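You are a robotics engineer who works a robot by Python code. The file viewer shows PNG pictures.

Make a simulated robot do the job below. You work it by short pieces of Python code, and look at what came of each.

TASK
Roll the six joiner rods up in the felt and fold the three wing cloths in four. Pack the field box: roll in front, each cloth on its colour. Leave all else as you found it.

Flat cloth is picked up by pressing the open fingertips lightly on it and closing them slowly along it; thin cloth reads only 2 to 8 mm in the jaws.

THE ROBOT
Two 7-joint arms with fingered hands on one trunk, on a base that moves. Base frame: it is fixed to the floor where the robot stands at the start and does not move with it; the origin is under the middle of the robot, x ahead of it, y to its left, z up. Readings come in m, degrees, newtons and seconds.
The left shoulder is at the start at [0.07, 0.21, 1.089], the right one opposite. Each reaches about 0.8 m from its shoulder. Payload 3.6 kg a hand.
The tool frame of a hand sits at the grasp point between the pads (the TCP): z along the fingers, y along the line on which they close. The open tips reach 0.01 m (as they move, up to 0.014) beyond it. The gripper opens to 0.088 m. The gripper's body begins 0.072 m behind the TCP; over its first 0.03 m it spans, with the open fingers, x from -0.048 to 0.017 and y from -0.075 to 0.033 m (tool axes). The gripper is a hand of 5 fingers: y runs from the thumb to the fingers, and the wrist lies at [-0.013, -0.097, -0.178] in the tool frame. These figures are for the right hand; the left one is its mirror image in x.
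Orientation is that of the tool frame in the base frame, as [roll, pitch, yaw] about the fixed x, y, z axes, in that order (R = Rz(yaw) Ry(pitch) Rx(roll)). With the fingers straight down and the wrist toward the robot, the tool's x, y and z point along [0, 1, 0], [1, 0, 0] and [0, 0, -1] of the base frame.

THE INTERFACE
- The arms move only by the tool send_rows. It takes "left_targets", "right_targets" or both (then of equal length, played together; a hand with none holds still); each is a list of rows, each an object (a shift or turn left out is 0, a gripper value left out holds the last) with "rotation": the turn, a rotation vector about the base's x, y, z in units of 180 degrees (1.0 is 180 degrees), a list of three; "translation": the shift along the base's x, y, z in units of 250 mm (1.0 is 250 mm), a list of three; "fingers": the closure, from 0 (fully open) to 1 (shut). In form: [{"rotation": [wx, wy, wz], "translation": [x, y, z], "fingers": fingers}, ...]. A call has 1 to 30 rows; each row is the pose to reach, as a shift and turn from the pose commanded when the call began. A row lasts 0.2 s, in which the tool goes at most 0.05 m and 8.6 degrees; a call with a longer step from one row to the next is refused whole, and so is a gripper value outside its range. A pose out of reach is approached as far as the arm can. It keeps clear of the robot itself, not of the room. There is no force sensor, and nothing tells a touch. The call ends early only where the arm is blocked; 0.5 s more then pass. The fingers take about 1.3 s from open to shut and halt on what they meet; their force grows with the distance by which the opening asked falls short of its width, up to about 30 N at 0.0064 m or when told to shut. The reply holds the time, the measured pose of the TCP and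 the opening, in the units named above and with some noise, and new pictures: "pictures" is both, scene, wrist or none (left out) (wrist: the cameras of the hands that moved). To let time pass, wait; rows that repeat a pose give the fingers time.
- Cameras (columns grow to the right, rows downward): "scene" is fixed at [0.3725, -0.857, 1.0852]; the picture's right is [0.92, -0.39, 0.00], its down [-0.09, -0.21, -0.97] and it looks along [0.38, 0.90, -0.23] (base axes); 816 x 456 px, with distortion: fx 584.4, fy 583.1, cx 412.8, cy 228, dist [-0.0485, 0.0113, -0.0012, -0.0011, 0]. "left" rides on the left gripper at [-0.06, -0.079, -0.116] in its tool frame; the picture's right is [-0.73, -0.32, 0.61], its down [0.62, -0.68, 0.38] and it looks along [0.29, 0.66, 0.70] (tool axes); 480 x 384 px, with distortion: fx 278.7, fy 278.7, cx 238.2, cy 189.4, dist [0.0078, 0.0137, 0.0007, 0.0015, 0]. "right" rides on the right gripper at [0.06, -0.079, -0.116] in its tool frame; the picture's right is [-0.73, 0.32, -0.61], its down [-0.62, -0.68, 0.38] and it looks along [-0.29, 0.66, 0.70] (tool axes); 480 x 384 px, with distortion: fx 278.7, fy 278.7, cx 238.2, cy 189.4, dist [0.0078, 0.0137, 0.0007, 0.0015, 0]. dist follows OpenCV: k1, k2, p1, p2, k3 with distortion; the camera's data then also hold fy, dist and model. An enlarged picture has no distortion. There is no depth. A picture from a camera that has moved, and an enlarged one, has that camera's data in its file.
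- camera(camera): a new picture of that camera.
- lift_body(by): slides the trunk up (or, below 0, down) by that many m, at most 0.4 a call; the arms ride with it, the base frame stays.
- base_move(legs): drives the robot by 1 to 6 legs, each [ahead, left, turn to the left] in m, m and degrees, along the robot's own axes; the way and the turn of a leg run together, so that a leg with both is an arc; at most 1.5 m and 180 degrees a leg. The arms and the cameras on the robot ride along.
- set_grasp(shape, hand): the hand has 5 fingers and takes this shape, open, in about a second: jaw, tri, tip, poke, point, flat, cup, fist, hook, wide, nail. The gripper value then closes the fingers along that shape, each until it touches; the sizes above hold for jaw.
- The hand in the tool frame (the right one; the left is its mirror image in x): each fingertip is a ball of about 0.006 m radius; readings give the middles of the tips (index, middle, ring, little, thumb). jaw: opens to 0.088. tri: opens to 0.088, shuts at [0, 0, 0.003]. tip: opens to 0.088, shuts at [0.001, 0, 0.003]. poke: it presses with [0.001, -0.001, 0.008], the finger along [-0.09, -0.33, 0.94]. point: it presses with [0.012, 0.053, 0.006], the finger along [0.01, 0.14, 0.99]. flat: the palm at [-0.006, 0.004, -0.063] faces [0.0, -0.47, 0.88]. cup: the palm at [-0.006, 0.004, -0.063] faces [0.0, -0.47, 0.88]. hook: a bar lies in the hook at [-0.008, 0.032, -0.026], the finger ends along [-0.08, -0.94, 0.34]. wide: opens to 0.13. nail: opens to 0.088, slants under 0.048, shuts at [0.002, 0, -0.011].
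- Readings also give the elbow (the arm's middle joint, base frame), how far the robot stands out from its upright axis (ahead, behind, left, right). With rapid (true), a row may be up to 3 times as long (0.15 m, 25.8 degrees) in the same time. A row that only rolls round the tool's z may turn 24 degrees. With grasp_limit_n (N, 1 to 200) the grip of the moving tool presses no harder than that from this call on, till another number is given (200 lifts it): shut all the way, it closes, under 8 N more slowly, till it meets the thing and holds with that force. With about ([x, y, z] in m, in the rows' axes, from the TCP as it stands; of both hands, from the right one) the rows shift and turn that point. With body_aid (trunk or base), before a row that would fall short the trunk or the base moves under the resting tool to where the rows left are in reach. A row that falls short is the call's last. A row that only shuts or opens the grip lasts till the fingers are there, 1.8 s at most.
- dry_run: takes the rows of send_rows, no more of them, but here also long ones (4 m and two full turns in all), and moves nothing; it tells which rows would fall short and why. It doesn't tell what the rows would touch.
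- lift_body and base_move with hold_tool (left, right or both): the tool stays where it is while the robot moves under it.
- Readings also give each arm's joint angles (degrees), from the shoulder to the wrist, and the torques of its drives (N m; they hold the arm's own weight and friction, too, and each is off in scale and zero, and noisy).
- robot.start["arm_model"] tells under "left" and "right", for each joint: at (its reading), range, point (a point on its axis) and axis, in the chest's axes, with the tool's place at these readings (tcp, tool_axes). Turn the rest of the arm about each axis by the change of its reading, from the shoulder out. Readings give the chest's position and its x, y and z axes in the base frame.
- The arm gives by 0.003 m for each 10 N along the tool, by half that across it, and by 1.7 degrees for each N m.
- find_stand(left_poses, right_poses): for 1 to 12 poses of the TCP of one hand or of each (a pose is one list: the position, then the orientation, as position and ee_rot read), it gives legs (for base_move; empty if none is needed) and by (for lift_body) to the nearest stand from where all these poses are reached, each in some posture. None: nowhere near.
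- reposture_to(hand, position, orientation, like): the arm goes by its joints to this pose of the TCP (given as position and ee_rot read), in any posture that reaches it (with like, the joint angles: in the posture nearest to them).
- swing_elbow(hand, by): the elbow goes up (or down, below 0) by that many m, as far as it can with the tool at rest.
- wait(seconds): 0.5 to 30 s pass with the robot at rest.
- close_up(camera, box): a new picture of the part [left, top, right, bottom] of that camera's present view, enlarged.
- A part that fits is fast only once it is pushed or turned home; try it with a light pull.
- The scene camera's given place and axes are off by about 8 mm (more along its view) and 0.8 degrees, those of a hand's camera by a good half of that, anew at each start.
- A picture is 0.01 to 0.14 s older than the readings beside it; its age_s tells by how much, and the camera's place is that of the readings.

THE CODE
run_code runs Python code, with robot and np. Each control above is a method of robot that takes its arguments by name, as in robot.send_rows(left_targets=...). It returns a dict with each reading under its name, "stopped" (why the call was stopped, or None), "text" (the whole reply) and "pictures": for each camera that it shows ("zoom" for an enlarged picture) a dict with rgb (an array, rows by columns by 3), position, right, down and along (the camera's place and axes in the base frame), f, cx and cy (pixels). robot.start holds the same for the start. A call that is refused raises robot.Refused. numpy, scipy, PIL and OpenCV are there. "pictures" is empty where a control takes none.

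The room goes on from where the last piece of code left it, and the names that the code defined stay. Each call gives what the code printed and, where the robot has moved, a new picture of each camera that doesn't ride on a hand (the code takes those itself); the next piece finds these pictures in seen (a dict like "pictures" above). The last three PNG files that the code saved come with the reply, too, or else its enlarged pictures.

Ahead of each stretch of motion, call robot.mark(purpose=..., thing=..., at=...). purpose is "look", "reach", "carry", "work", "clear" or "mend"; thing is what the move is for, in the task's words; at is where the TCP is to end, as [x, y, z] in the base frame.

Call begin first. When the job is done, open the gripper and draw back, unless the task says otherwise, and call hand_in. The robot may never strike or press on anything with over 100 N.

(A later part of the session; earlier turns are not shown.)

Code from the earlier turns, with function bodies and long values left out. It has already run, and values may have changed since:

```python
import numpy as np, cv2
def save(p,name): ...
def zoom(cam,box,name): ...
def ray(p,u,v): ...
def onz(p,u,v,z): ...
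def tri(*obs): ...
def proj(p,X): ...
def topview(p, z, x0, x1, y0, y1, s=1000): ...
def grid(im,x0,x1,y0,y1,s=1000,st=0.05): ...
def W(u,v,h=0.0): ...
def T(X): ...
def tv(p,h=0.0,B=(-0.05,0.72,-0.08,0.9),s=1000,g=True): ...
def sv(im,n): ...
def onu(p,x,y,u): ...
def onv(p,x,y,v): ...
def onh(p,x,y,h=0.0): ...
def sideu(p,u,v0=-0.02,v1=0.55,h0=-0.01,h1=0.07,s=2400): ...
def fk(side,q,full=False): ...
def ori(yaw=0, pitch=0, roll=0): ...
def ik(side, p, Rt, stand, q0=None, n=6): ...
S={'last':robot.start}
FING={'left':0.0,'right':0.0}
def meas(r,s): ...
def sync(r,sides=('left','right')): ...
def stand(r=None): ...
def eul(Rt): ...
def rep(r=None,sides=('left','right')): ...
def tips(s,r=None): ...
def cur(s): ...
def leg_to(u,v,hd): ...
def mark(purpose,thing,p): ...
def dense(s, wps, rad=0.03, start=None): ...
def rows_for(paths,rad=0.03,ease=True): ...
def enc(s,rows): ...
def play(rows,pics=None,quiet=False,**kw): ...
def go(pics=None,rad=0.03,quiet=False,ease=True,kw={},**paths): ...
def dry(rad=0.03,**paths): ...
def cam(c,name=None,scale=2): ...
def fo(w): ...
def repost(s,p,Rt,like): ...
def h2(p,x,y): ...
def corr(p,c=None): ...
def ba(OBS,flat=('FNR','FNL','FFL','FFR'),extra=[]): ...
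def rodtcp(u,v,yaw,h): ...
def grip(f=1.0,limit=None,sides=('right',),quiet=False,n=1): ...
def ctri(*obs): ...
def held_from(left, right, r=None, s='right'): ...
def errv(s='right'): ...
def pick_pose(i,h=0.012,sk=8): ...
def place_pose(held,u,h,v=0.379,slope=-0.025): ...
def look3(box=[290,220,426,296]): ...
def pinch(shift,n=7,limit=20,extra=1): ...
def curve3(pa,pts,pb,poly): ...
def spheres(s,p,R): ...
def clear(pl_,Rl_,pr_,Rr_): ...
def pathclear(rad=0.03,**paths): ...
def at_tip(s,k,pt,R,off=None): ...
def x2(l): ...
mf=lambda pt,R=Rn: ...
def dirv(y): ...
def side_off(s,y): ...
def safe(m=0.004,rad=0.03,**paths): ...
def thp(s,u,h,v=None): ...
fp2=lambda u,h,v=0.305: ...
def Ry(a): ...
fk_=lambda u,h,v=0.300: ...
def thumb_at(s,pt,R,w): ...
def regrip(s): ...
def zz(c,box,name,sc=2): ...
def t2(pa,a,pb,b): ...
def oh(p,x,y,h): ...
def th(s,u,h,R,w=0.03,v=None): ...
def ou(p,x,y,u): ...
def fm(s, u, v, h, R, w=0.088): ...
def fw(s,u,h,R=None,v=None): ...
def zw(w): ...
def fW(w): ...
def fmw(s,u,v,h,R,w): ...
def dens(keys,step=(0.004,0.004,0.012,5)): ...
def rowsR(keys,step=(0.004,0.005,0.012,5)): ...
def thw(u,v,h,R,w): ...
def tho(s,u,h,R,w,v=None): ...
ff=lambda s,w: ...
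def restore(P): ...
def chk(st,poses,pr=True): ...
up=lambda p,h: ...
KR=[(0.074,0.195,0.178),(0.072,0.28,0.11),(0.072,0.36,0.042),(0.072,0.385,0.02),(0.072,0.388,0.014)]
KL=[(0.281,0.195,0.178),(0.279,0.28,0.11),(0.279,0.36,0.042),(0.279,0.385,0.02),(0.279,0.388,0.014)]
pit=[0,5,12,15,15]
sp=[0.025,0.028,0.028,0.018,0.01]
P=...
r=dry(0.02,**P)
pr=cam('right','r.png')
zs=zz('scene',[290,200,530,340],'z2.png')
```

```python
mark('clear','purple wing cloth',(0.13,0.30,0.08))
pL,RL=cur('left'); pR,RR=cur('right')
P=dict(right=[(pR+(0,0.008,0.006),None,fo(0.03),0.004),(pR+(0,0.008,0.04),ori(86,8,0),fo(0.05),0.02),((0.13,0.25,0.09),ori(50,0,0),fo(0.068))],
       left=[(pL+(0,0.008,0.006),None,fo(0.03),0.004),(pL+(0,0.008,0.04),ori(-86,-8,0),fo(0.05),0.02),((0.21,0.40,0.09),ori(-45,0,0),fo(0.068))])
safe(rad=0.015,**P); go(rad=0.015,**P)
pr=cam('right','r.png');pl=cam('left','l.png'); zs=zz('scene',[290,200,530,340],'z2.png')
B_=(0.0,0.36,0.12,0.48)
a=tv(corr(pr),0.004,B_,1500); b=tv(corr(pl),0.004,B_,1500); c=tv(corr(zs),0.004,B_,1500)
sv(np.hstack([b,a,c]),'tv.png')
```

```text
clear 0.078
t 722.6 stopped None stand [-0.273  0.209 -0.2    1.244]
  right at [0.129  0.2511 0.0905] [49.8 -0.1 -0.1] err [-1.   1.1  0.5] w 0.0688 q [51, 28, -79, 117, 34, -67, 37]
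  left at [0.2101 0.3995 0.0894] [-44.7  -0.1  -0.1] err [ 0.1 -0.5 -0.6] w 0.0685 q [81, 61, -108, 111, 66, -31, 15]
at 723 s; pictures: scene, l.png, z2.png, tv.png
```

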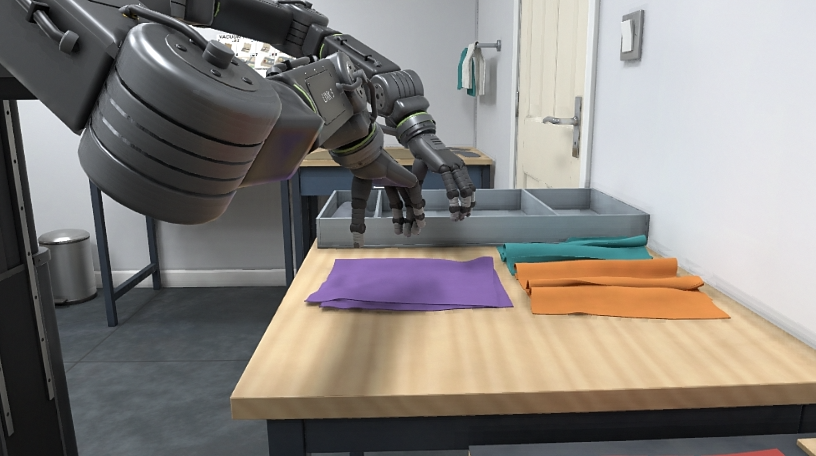

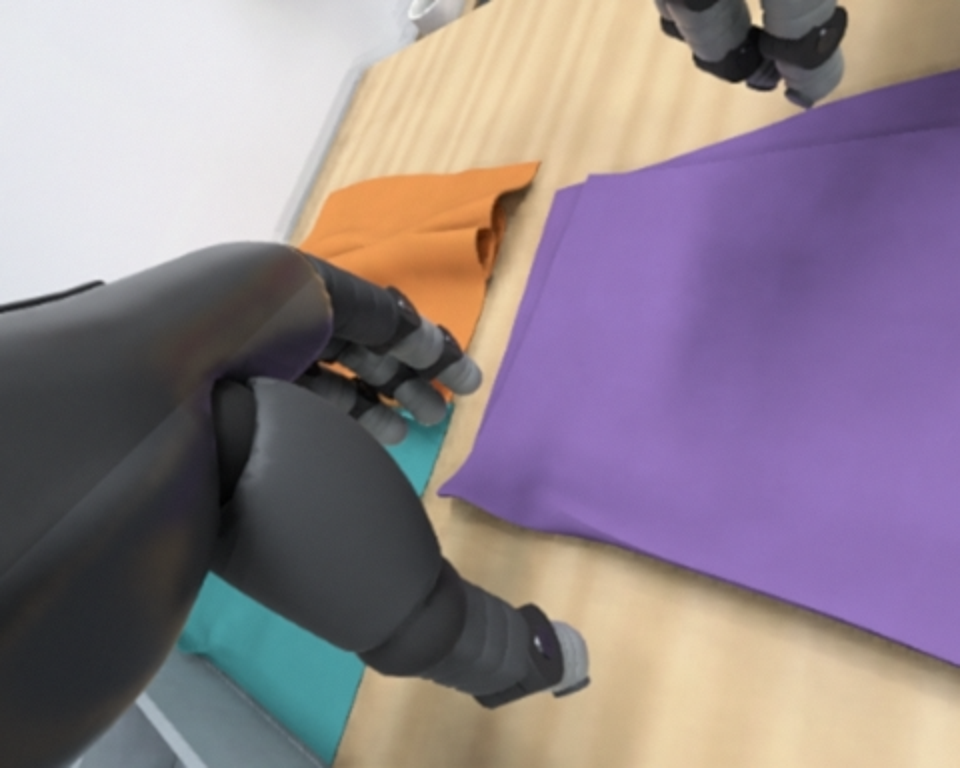

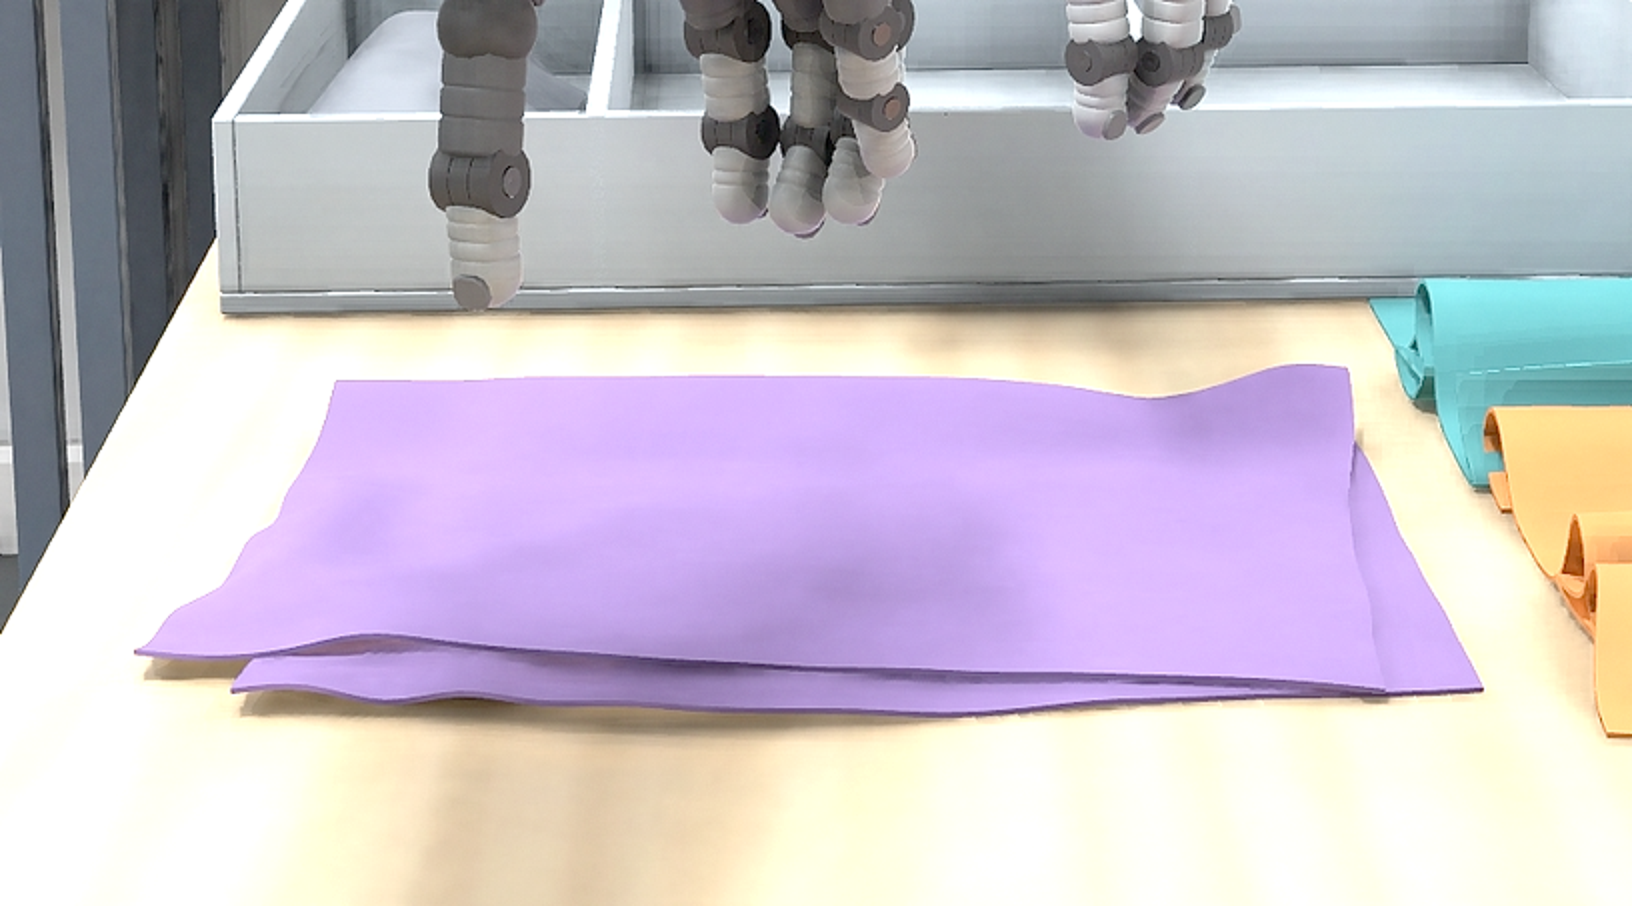

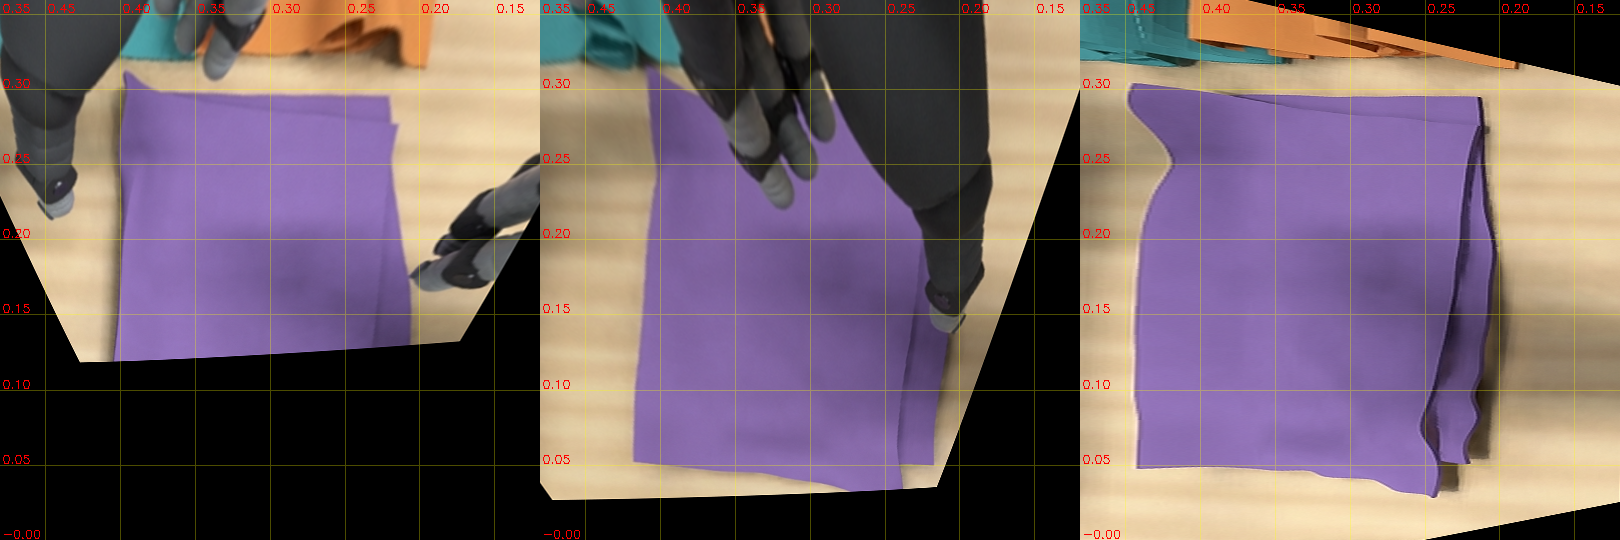

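```python
w=0.068
pR3=np.array([0.152,0.256,0]); pL3=np.array([0.172,0.392,0])
mark('work','purple wing cloth',(0.171,0.247,0.011))
P=dict(right=[(up(pR3,0.035),ori(11,0.3,0),fo(w)),(up(pR3,0.018),None,None,0.015),(up(pR3,0.0115),None,None,0.005)],
       left=[(up(pL3,0.06)+(0,0.012,0),ori(-16,0,0),fo(w)),(up(pL3,0.05)+(0,0.006,0),None,None,0.015),(up(pL3,0.045)+(0,0.004,0),None,None,0.005)])
print(clear((0.171,0.247,0.011),ori(16,0,0),(0.172,0.392,0.011),ori(-16,0,0)) if False else clear((0.172,0.392,0.011),ori(-14,0,0),(0.171,0.247,0.011),ori(14,0,0)))
safe(rad=0.01,**P); r=dry(0.01,**P); assert 'every row' in r['text']
go(rad=0.01,**P); print(tips('right'))
zs=zz('scene',[290,200,530,340],'z1.png')
```

```text
(np.float64(0.01), (np.int64(0), np.int64(0)))
clear 0.014
9 rows: every row is in reach
left fingertips at the last pose, as now bent (base frame): [[0.739, -0.084, 0.863], [0.748, -0.072, 0.863], [0.756, -0.062, 0.866], [0.765, -0.052, 0.879], [0.679, -0.029, 0.863]]
right fingertips at the last pose, as now bent (base frame): [[0.681, -0.18, 0.831], [0.678, -0.195, 0.831], [0.677, -0.208, 0.834], [0.671, -0.219, 0.845], [0.6, -0.17, 0.831]]
t 724.9 stopped None stand [-0.273  0.209 -0.2    1.244]
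  right at [0.1519 0.2574 0.0126] [11.   0.5 -0.2] err [-0.1  1.4  1.1] w 0.0688 q [55, 16, -98, 103, 16, -78, 87]
  left at [0.1706 0.3965 0.0452] [-16.2  -0.1   0. ] err [-1.4  0.5  0.2] w 0.0685 q [62, 61, -98, 121, 23, -51, 69]
[[0.1905 0.2699 0.009 ]
 [0.1931 0.2555 0.009 ]
 [0.1961 0.2425 0.0121]
 [0.199  0.2302 0.0248]
 [0.1119 0.2488 0.0103]]
at 725 s; pictures: scene, z1.png
```

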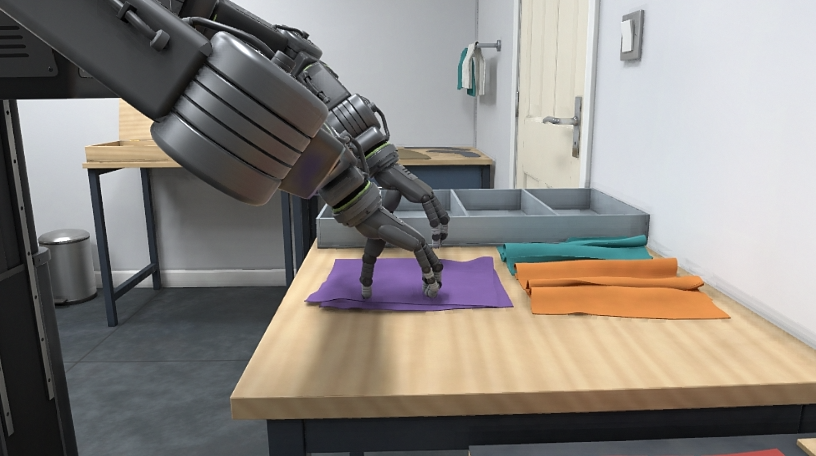

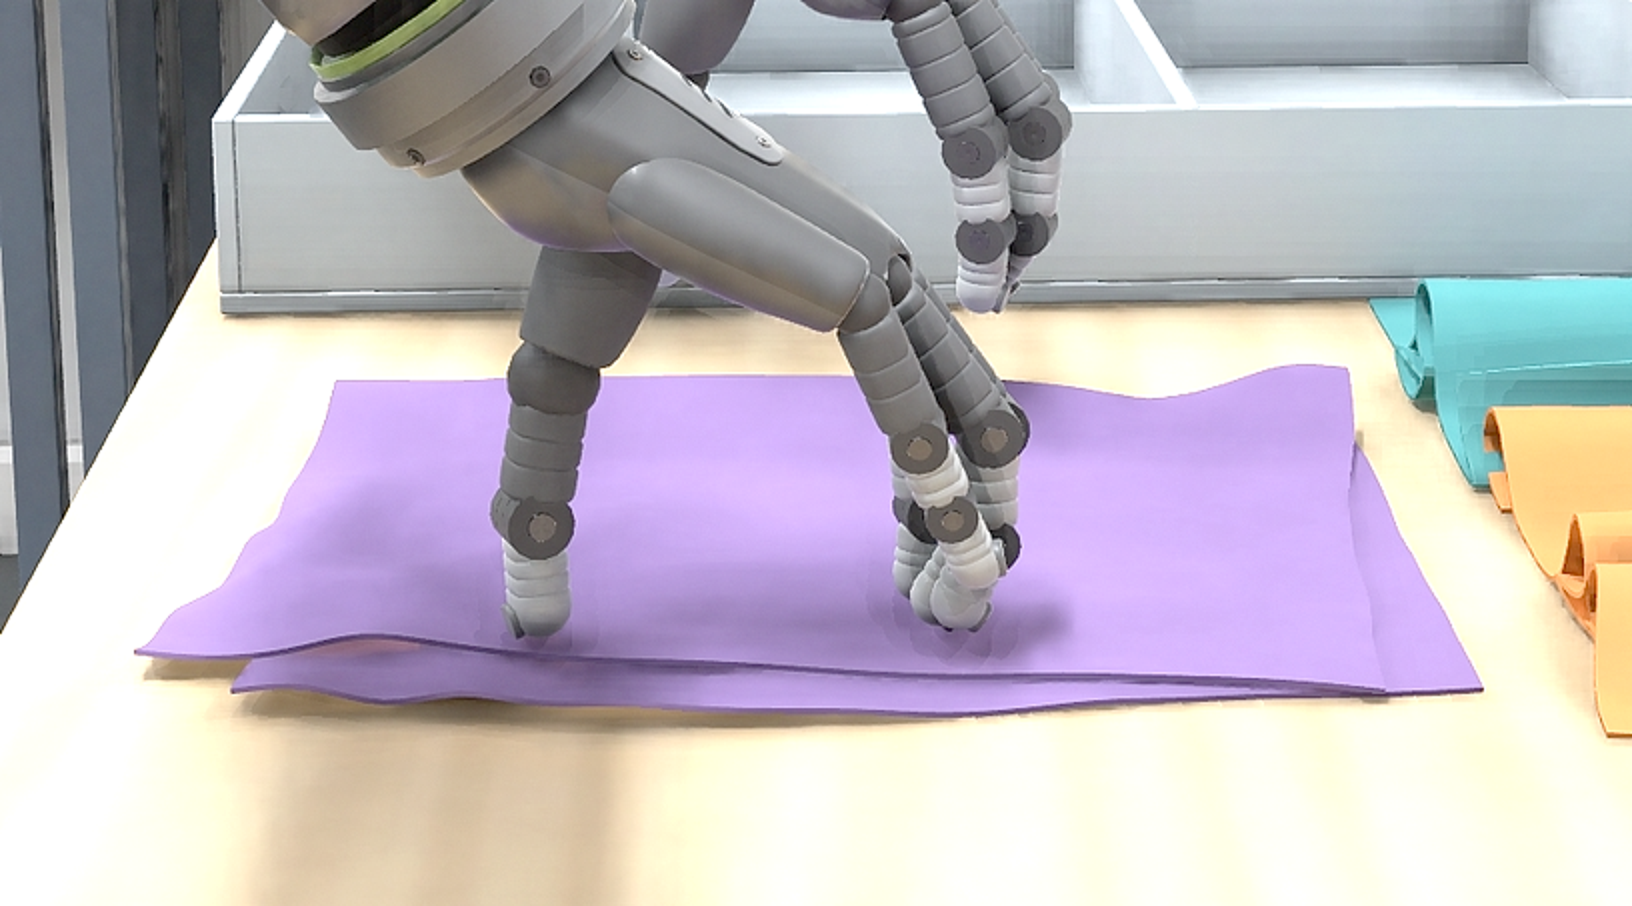

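```python
go(right=[((0.153,0.2555,0.0105),None,None,0.005),((0.170,0.246,0.0105),ori(16,0,0),None,0.005)],ease=False,rad=0.001); print(tips('right'))
zs=zz('scene',[290,200,530,340],'z1.png')
```

```text
t 726.5 stopped None stand [-0.273  0.209 -0.2    1.244]
  right at [0.1699 0.2471 0.0119] [15.9  0.2  0. ] err [-0.1  1.1  1.4] w 0.0687 q [57, 19, -98, 102, 18, -72, 82]
[[0.2073 0.2628 0.0086]
 [0.2112 0.2491 0.0088]
 [0.2153 0.236  0.0116]
 [0.2192 0.224  0.0242]
 [0.1308 0.2351 0.0093]]
at 727 s; pictures: scene, z1.png
```

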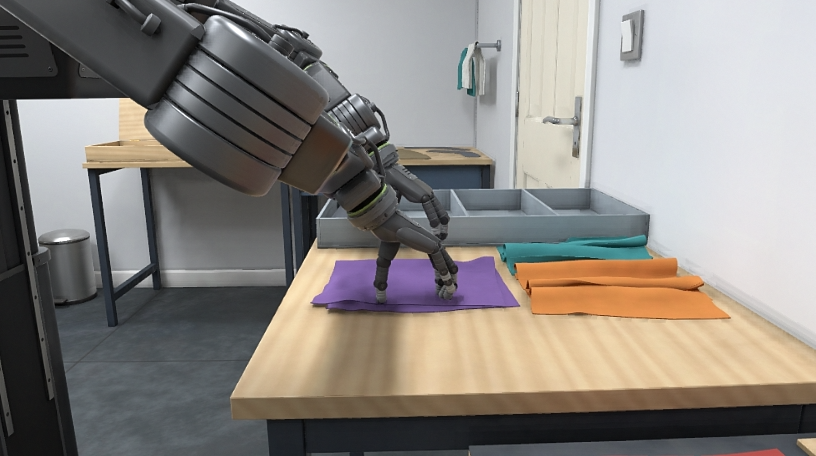

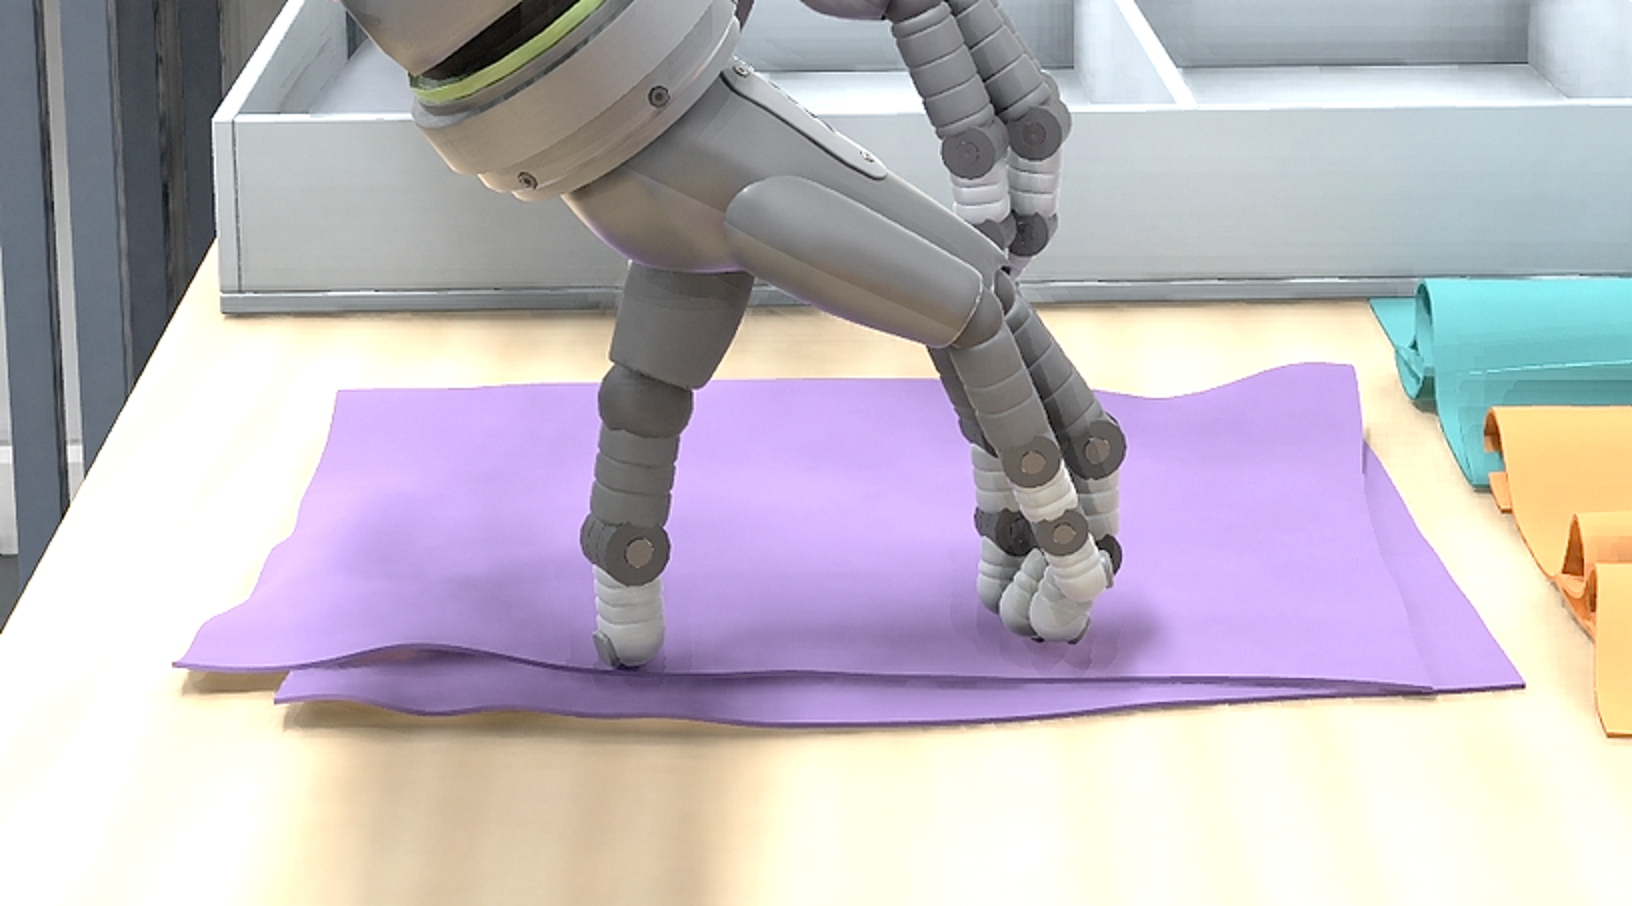

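```python
for n,q,h in [('top near',(173,664),0.006),('bot near',(275,703),0.003),('top far',(1433,689),0.003),('bot far',(1524,685),0.001),('fold near',(338,391),0.013),('fold far',(1355,365),0.02),('top edge mid',(800,675),0.004),('bot edge mid',(800,725),0.001)]:
    print(n,oh(zs,*q,h))
pr=cam('right','r.png');pl=cam('left','l.png')
B_=(0.0,0.36,0.12,0.48)
a=tv(corr(pr),0.004,B_,1500); b=tv(corr(pl),0.004,B_,1500); c=tv(corr(zs),0.004,B_,1500)
sv(np.hstack([b,a,c]),'tv.png')
```

```text
top near [0.0382 0.2309 0.006 ]
bot near [0.06   0.2166 0.003 ]
top far [0.2861 0.2167 0.003 ]
bot far [0.3054 0.2236 0.001 ]
fold near [0.053  0.4004 0.013 ]
fold far [0.2976 0.3896 0.02  ]
top edge mid [0.1623 0.226  0.004 ]
bot edge mid [0.162  0.2067 0.001 ]
at 727 s; pictures: r.png, l.png, tv.png
```

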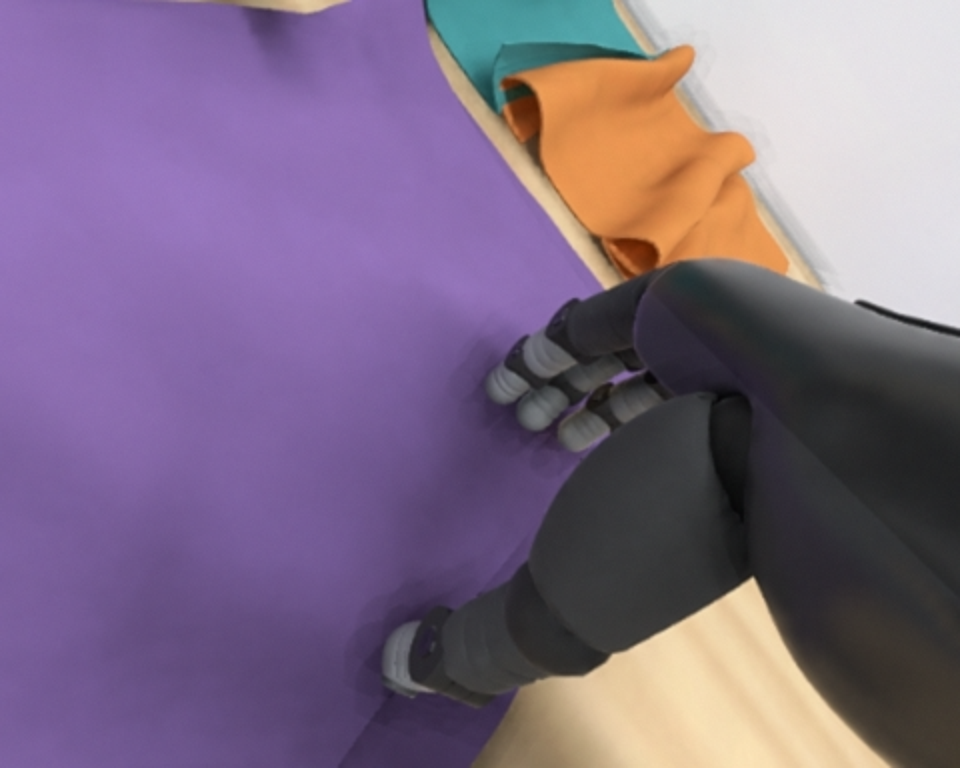

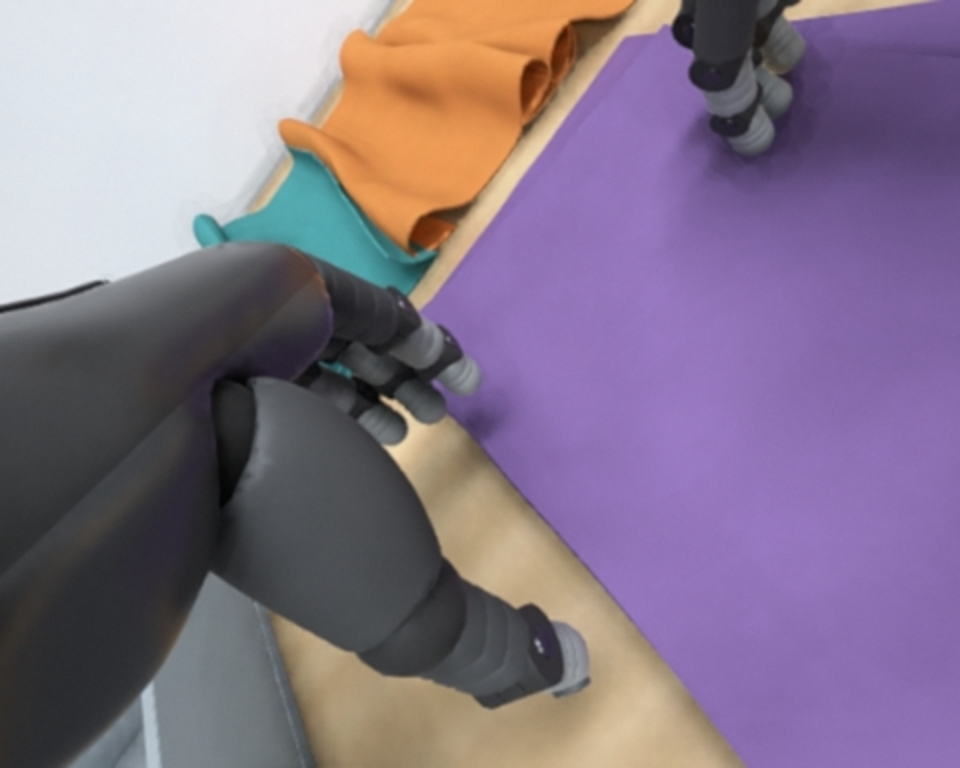

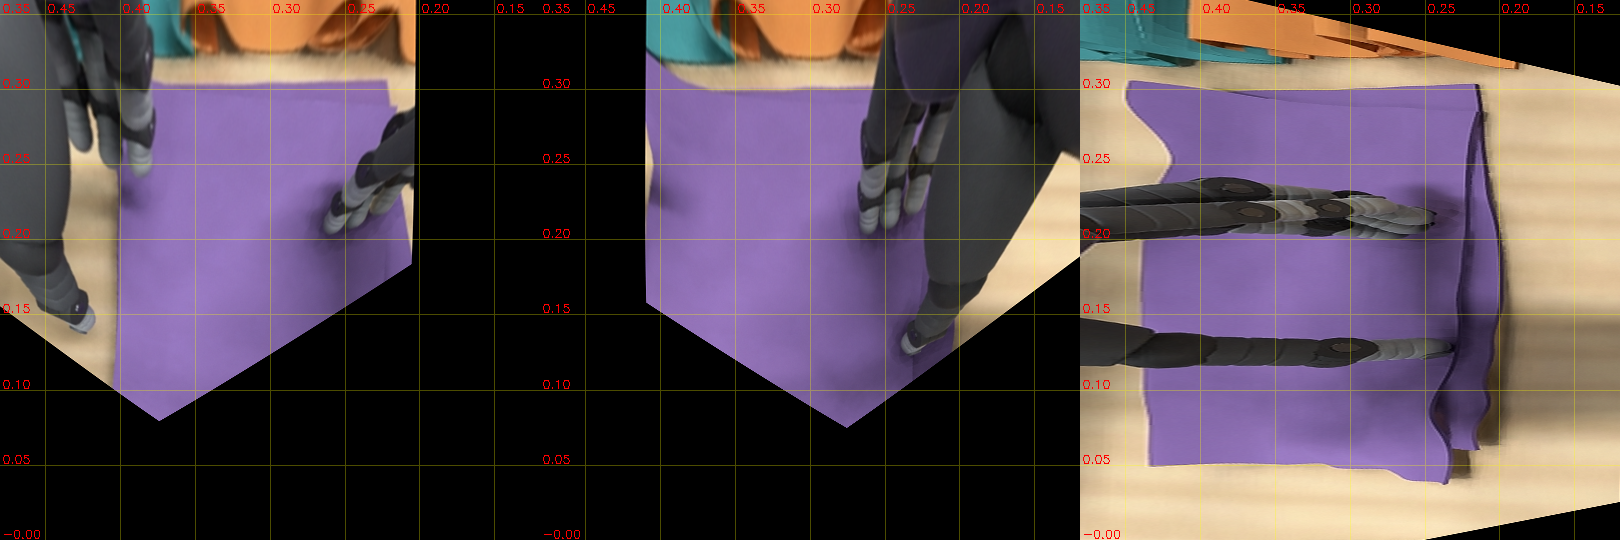

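```python
RR3=ori(17,0,0); RL3=ori(-17,0,0)
pR3=np.array([0.173,0.251,0]); pL3=np.array([0.176,0.384,0])
print(clear(up(pL3,0.01),RL3,up(pR3,0.01),RR3))
mark('reach','purple wing cloth',up(pR3,0.01))
P=dict(right=[((0.171,0.247,0.017),None,None,0.008),(up(pR3,0.016),RR3,None,0.008),(up(pR3,0.0095),None,None,0.005)],
       left=[(up(pL3,0.03)+(0,0.003,0),RL3,None,0.016),(up(pL3,0.017),None,None,0.012),(up(pL3,0.009),None,None,0.005)])
safe(rad=0.002,**P)
go(rad=0.002,ease=False,**P); print(tips('right'),tips('left'))
rows={s:[(cur(s)[0],cur(s)[1],fo(w+(0.030-w)*(i+1)/7)) for i in range(7)] for s in('left','right')}
play(rows)
zs=zz('scene',[290,200,530,340],'z1.png')
zr=zz('right',[130,130,350,350],'z2.png'); zl=zz('left',[130,130,350,350],'z3.png')
```

```text
(np.float64(0.009), (np.int64(0), np.int64(0)))
clear 0.009
t 727.9 stopped None stand [-0.273  0.209 -0.2    1.243]
  right at [0.1724 0.2521 0.011 ] [17.1 -0.1 -0.4] err [-0.6  1.1  1.5] w 0.0687 q [57, 18, -97, 101, 18, -71, 80]
  left at [0.1749 0.3832 0.0102] [-16.7  -0.2   0.1] err [-1.1 -0.8  1.2] w 0.0685 q [59, 56, -100, 115, 18, -48, 72]
[[0.2095 0.2686 0.0078]
 [0.2137 0.2549 0.0081]
 [0.218  0.2419 0.011 ]
 [0.2221 0.2301 0.0237]
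 [0.1336 0.2393 0.0082]] [[0.2118 0.3673 0.0072]
 [0.2155 0.3806 0.0069]
 [0.2206 0.3931 0.0107]
 [0.2245 0.406  0.0229]
 [0.1354 0.3967 0.0066]]
t 731.8 stopped None stand [-0.273  0.209 -0.2    1.243]
  left at [0.1749 0.3845 0.0092] [-16.7  -0.1   0.1] err [-1.1  0.5  0.2] w 0.0203 q [59, 56, -100, 115, 18, -48, 72]
  right at [0.1723 0.2515 0.0107] [17.1 -0.1 -0.4] err [-0.7  0.5  1.2] w 0.0195 q [57, 18, -97, 101, 18, -71, 81]
at 732 s; pictures: scene, z1.png, z2.png, z3.png
```

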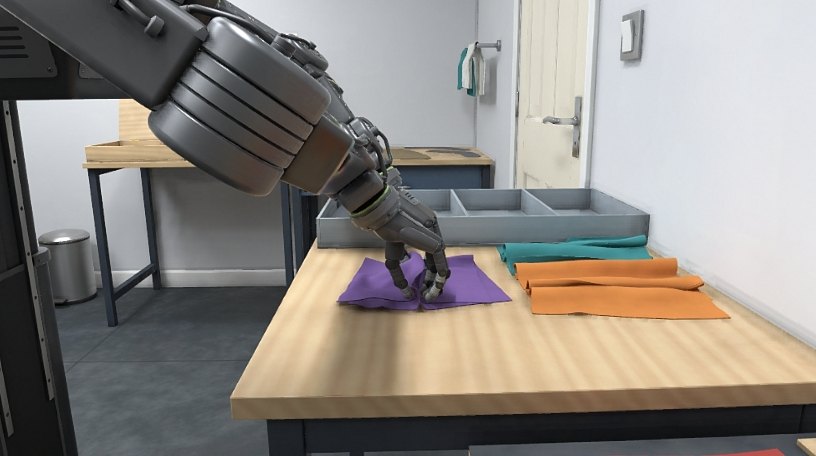

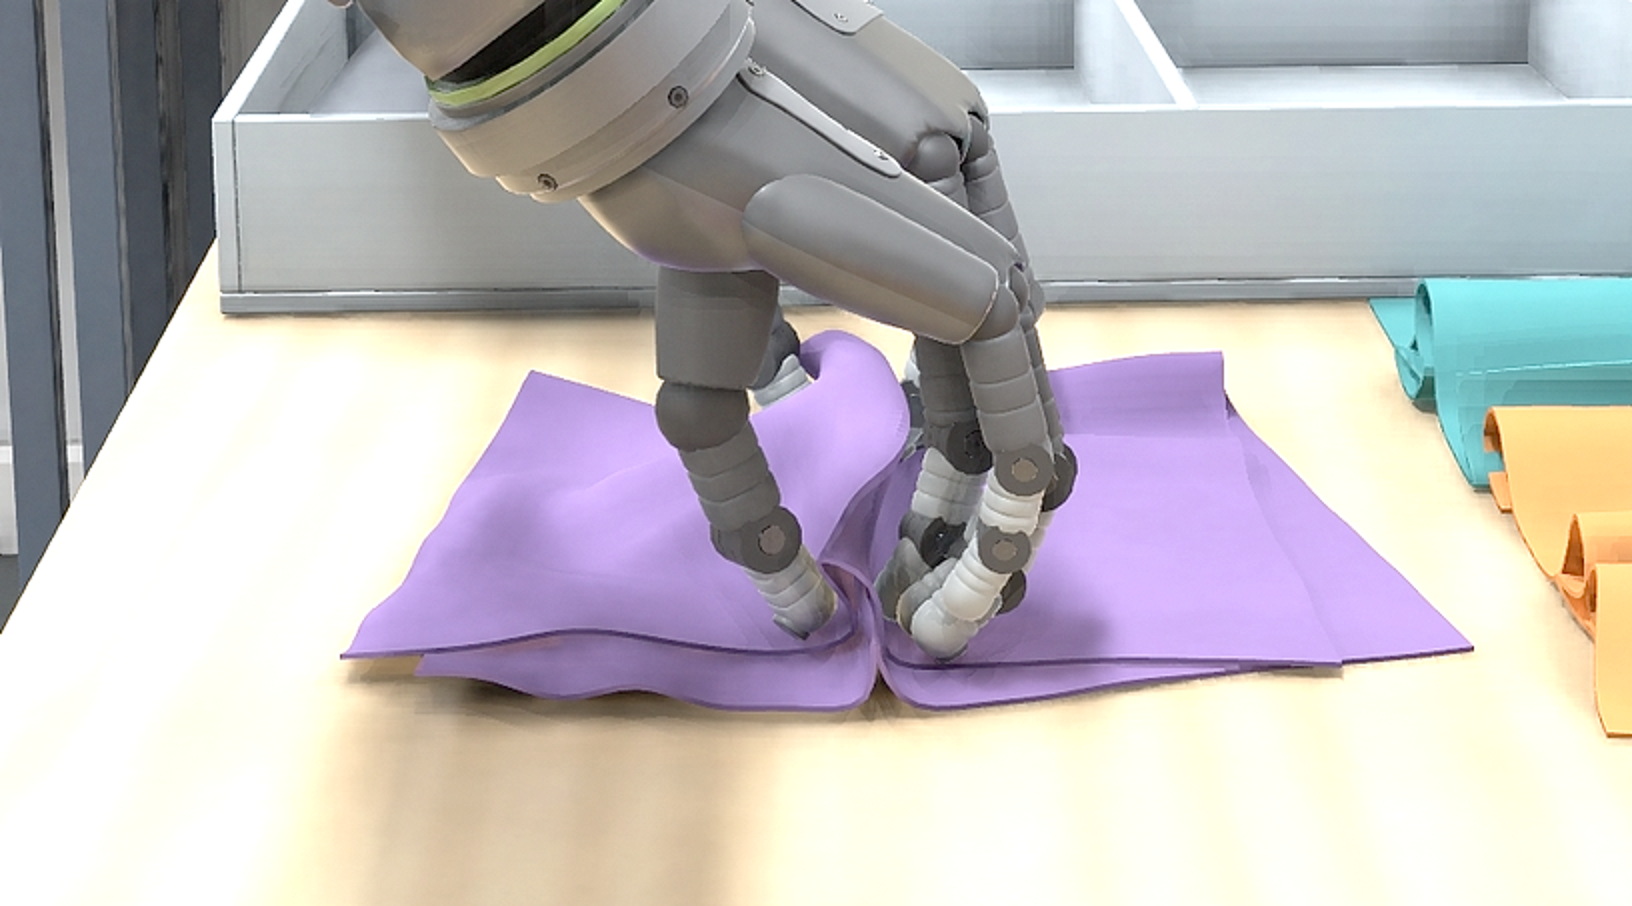

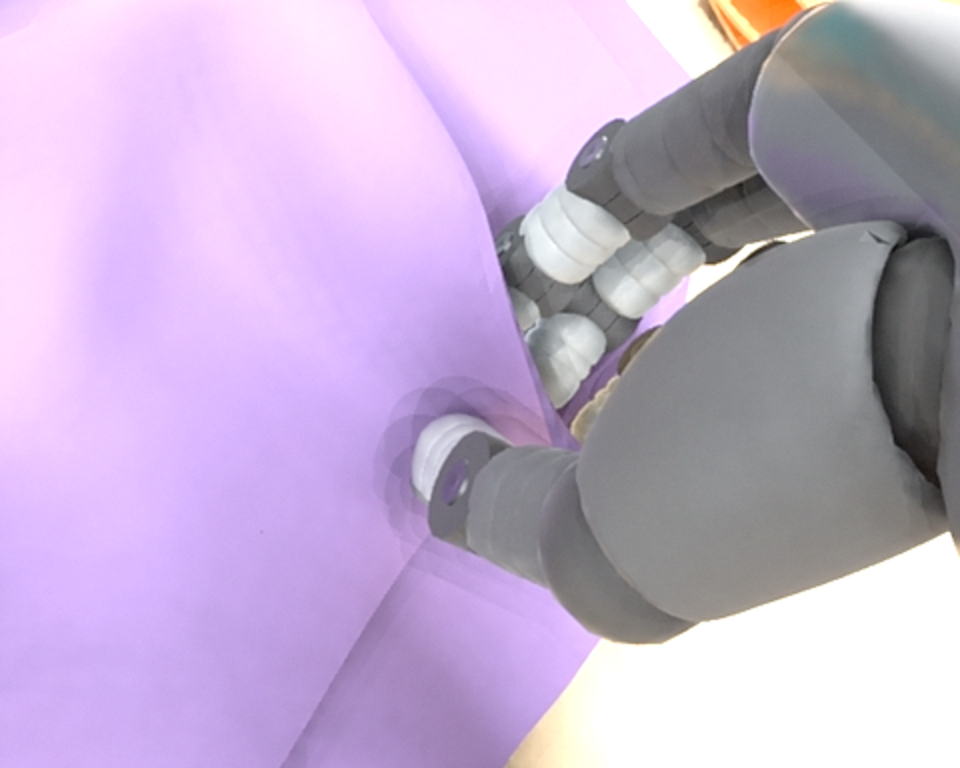

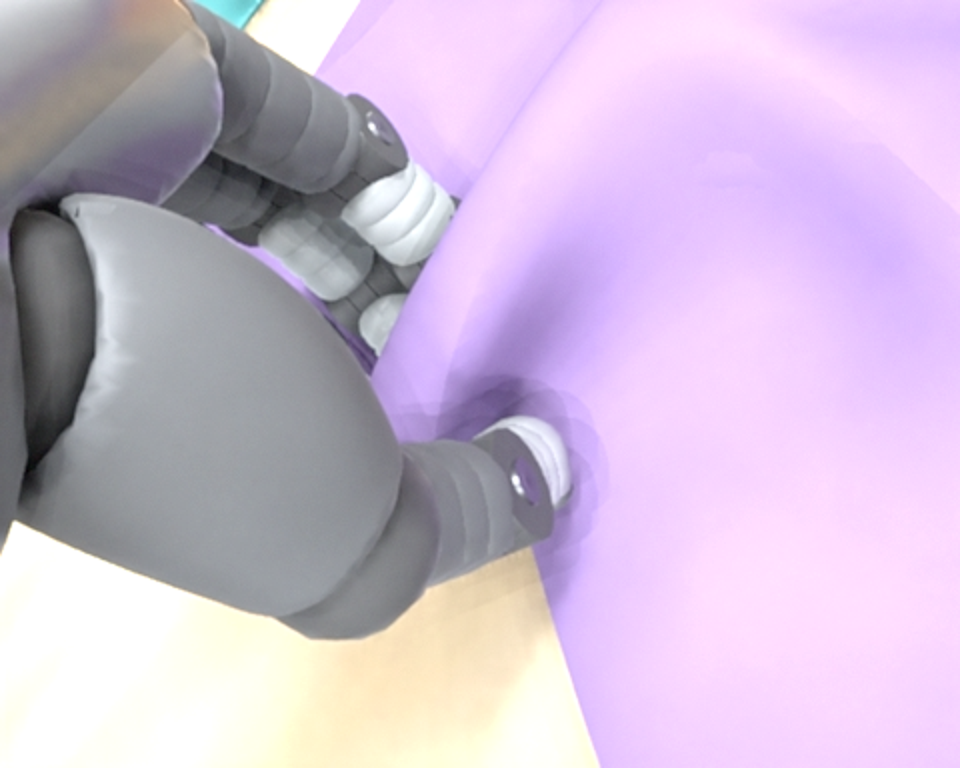

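```python
print(cur('left')[0],cur('right')[0],FING,S['last']['clock'])
pinch({'left':(0,0,0.0005),'right':(0,0,0.0005)},n=4,limit=16)
print(S['last']['left_fingertips'],S['last']['right_fingertips'])
zs=zz('scene',[290,200,530,340],'z1.png')
P=dict(right=[((0.173,0.250,0.035),None,None,0.012),((0.19,0.248,0.19),ori(17,-15,0),None,0.03)],
       left=[((0.176,0.385,0.035),None,None,0.012),((0.19,0.387,0.19),ori(-17,-15,0),None,0.03)])
safe(**P); r=dry(**P)
q0={s:np.array(S['last'][s+'_joint angles']) for s in('left','right')}
for st in [(-0.30,0.57,0,1.244)]:
    chk(st,[('right',(0.14,0.61,0.12),ori(17,-15,0)),('left',(0.14,0.75,0.12),ori(-17,-15,0)),('right',(0.235,0.61,0.03),ori(17,0,0)),('left',(0.235,0.75,0.03),ori(-17,0,0)),
            ('right',(0.25,0.61,0.12),ori(17,-15,0)),('left',(0.25,0.75,0.12),ori(-17,-15,0)),('right',(0.155,0.61,0.03),ori(17,-10,0)),('left',(0.155,0.75,0.03),ori(-17,-10,0))])
```

```text
[0.176 0.384 0.009] [0.173  0.251  0.0095] {'left': 0.659090909090909, 'right': 0.659090909090909} 731.8
t 733.9 stopped None stand [-0.273  0.209 -0.2    1.243]
  left at [0.1753 0.3838 0.011 ] [-16.8   0.1   0. ] err [-0.7 -0.2  1.5] w 0.0094 q [59, 56, -100, 115, 19, -48, 72]
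  right at [0.1732 0.2519 0.0113] [17.1 -0.1 -0.4] err [0.2 0.9 1.3] w 0.0094 q [57, 18, -97, 101, 18, -71, 80]
[[-0.0057, 0.0092, 0.003], [0.0091, 0.0107, 0.0023], [0.0225, 0.0082, 0.0014], [0.0361, 0.0077, -0.0101], [-0.0004, -0.0033, 0.0001]] [[0.0043, 0.0109, 0.0031], [-0.0095, 0.0087, 0.0026], [-0.0233, 0.0075, 0.0002], [-0.036, 0.0079, -0.0102], [0.0003, -0.0019, -0.0001]]
clear 0.009
9 rows: every row is in reach
left fingertips at the last pose, as now bent (base frame): [[0.728, -0.082, 1.011], [0.738, -0.07, 1.012], [0.744, -0.057, 1.012], [0.75, -0.046, 1.023], [0.721, -0.069, 1.01]]
right fingertips at the last pose, as now bent (base frame): [[0.685, -0.196, 1.012], [0.681, -0.21, 1.013], [0.678, -0.223, 1.013], [0.675, -0.236, 1.024], [0.671, -0.198, 1.012]]
   right [0.14 0.61 0.12] [82, 19, -114, 120, 16, -78, 105] 0.0 0.0 margin 3.0
   left [0.14 0.75 0.12] [35, 66, -65, 134, 11, -54, 65] 0.0 0.0 margin 10.0
   right [0.235 0.61  0.03 ] [65, 15, -96, 84, 30, -59, 71] 0.0 0.0 margin 22.0
   left [0.235 0.75  0.03 ] [53, 48, -80, 98, 36, -47, 47] 0.0 0.0 margin 34.0
   right [0.25 0.61 0.12] [71, 21, -96, 99, 18, -64, 81] 0.0 0.0 margin 17.0
   left [0.25 0.75 0.12] [53, 56, -74, 111, 25, -46, 56] 0.0 0.0 margin 33.0
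   right [0.155 0.61  0.03 ] [46, 21, -86, 105, 2, -71, 75] 0.0 0.0 margin 10.0
   left [0.155 0.75  0.03 ] [43, 59, -83, 118, 6, -46, 72] 0.0 0.0 margin 26.0
at 734 s; pictures: scene, z1.png
```

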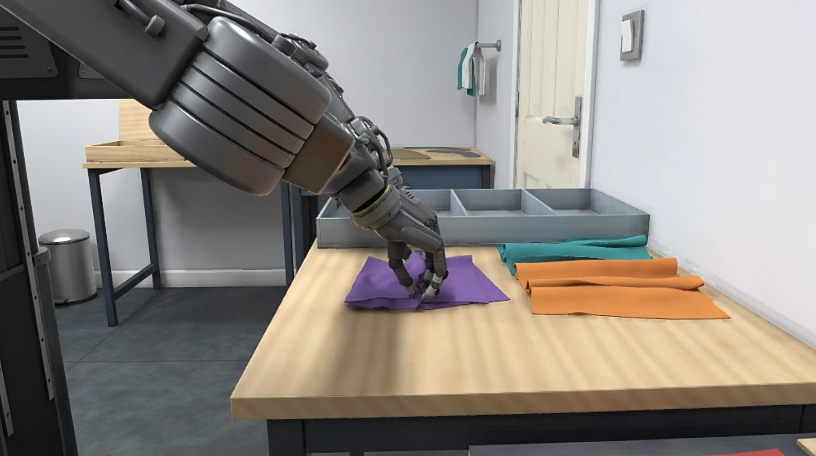

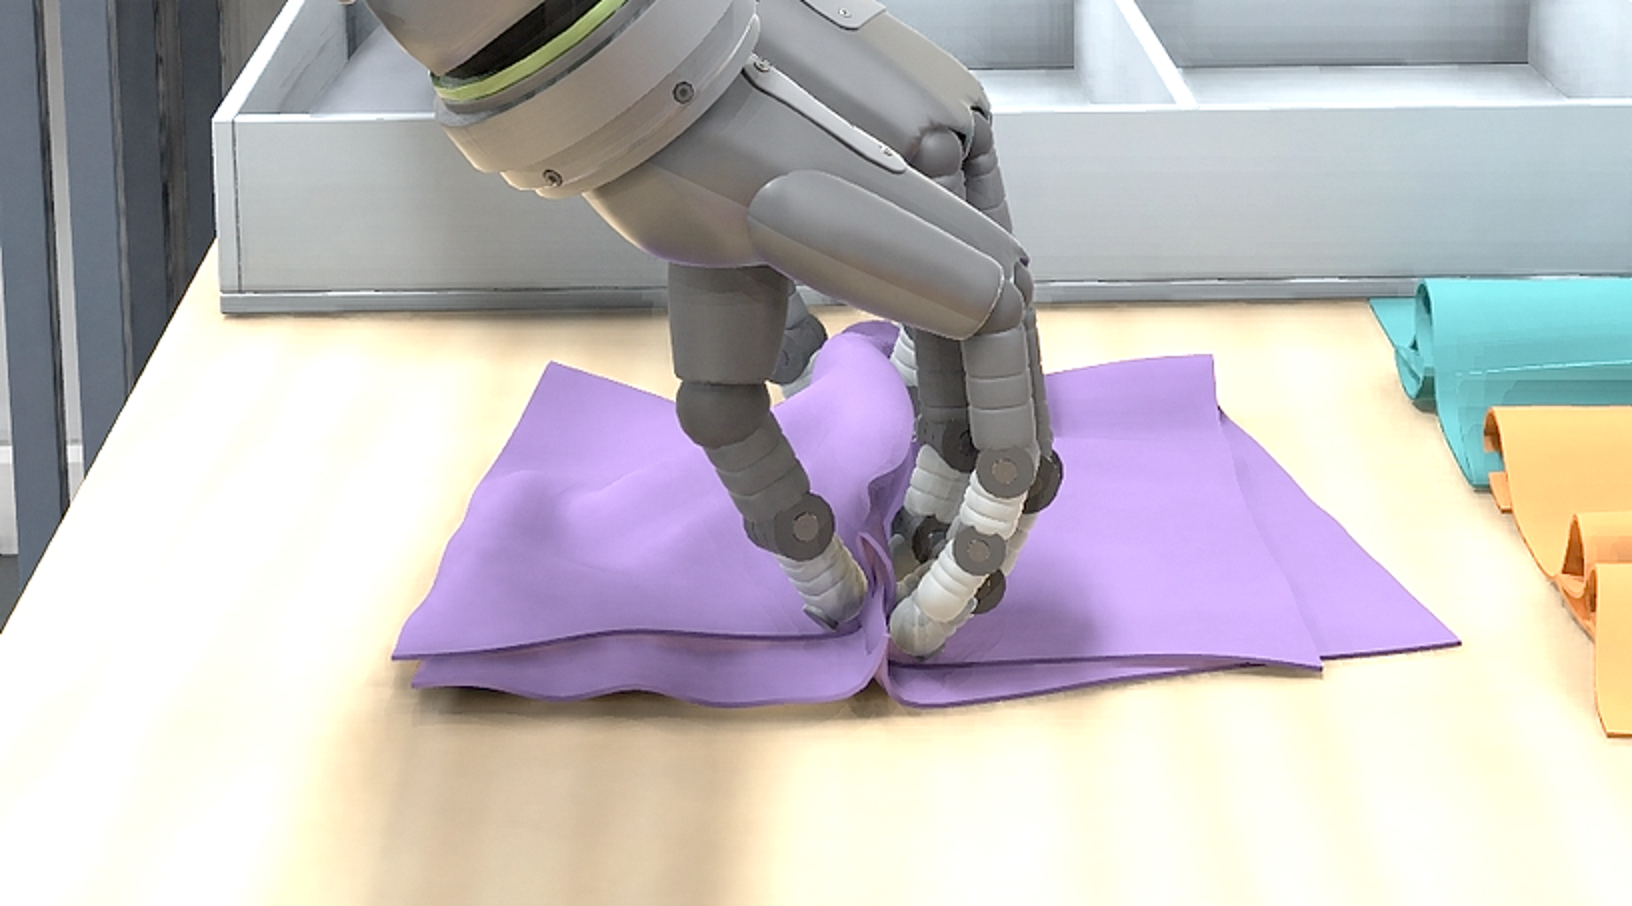

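```python
mark('carry','purple wing cloth',(0.19,0.61,0.03))
go(**P)
print(S['last']['left_fingertips'],S['last']['right_fingertips'])
zs=zz('scene',[310,130,550,330],'z1.png')
pr=cam('right','r.png');pl=cam('left','l.png')
```

```text
t 736.3 stopped None stand [-0.273  0.209 -0.2    1.242]
  right at [0.1909 0.2486 0.1934] [ 17.2 -15.   -0.2] err [0.9 0.6 3.4] w 0.0066 q [92, 20, -108, 123, 28, -77, 100]
  left at [0.1902 0.3861 0.19  ] [-17.  -14.8   0.1] err [ 0.2 -0.9  0. ] w 0.008 q [73, 70, -90, 136, 26, -56, 69]
[[-0.0057, 0.0092, 0.003], [0.0091, 0.0107, 0.0023], [0.0223, 0.0064, 0.0006], [0.0361, 0.0077, -0.0101], [-0.0021, -0.0021, -0.0002]] [[0.0054, 0.0101, 0.0029], [-0.0096, 0.0091, 0.0029], [-0.0225, 0.0061, 0.0005], [-0.0354, 0.0061, -0.0101], [0.0017, -0.0021, -0.0008]]
at 738 s; pictures: scene, z1.png, r.png, l.png
```

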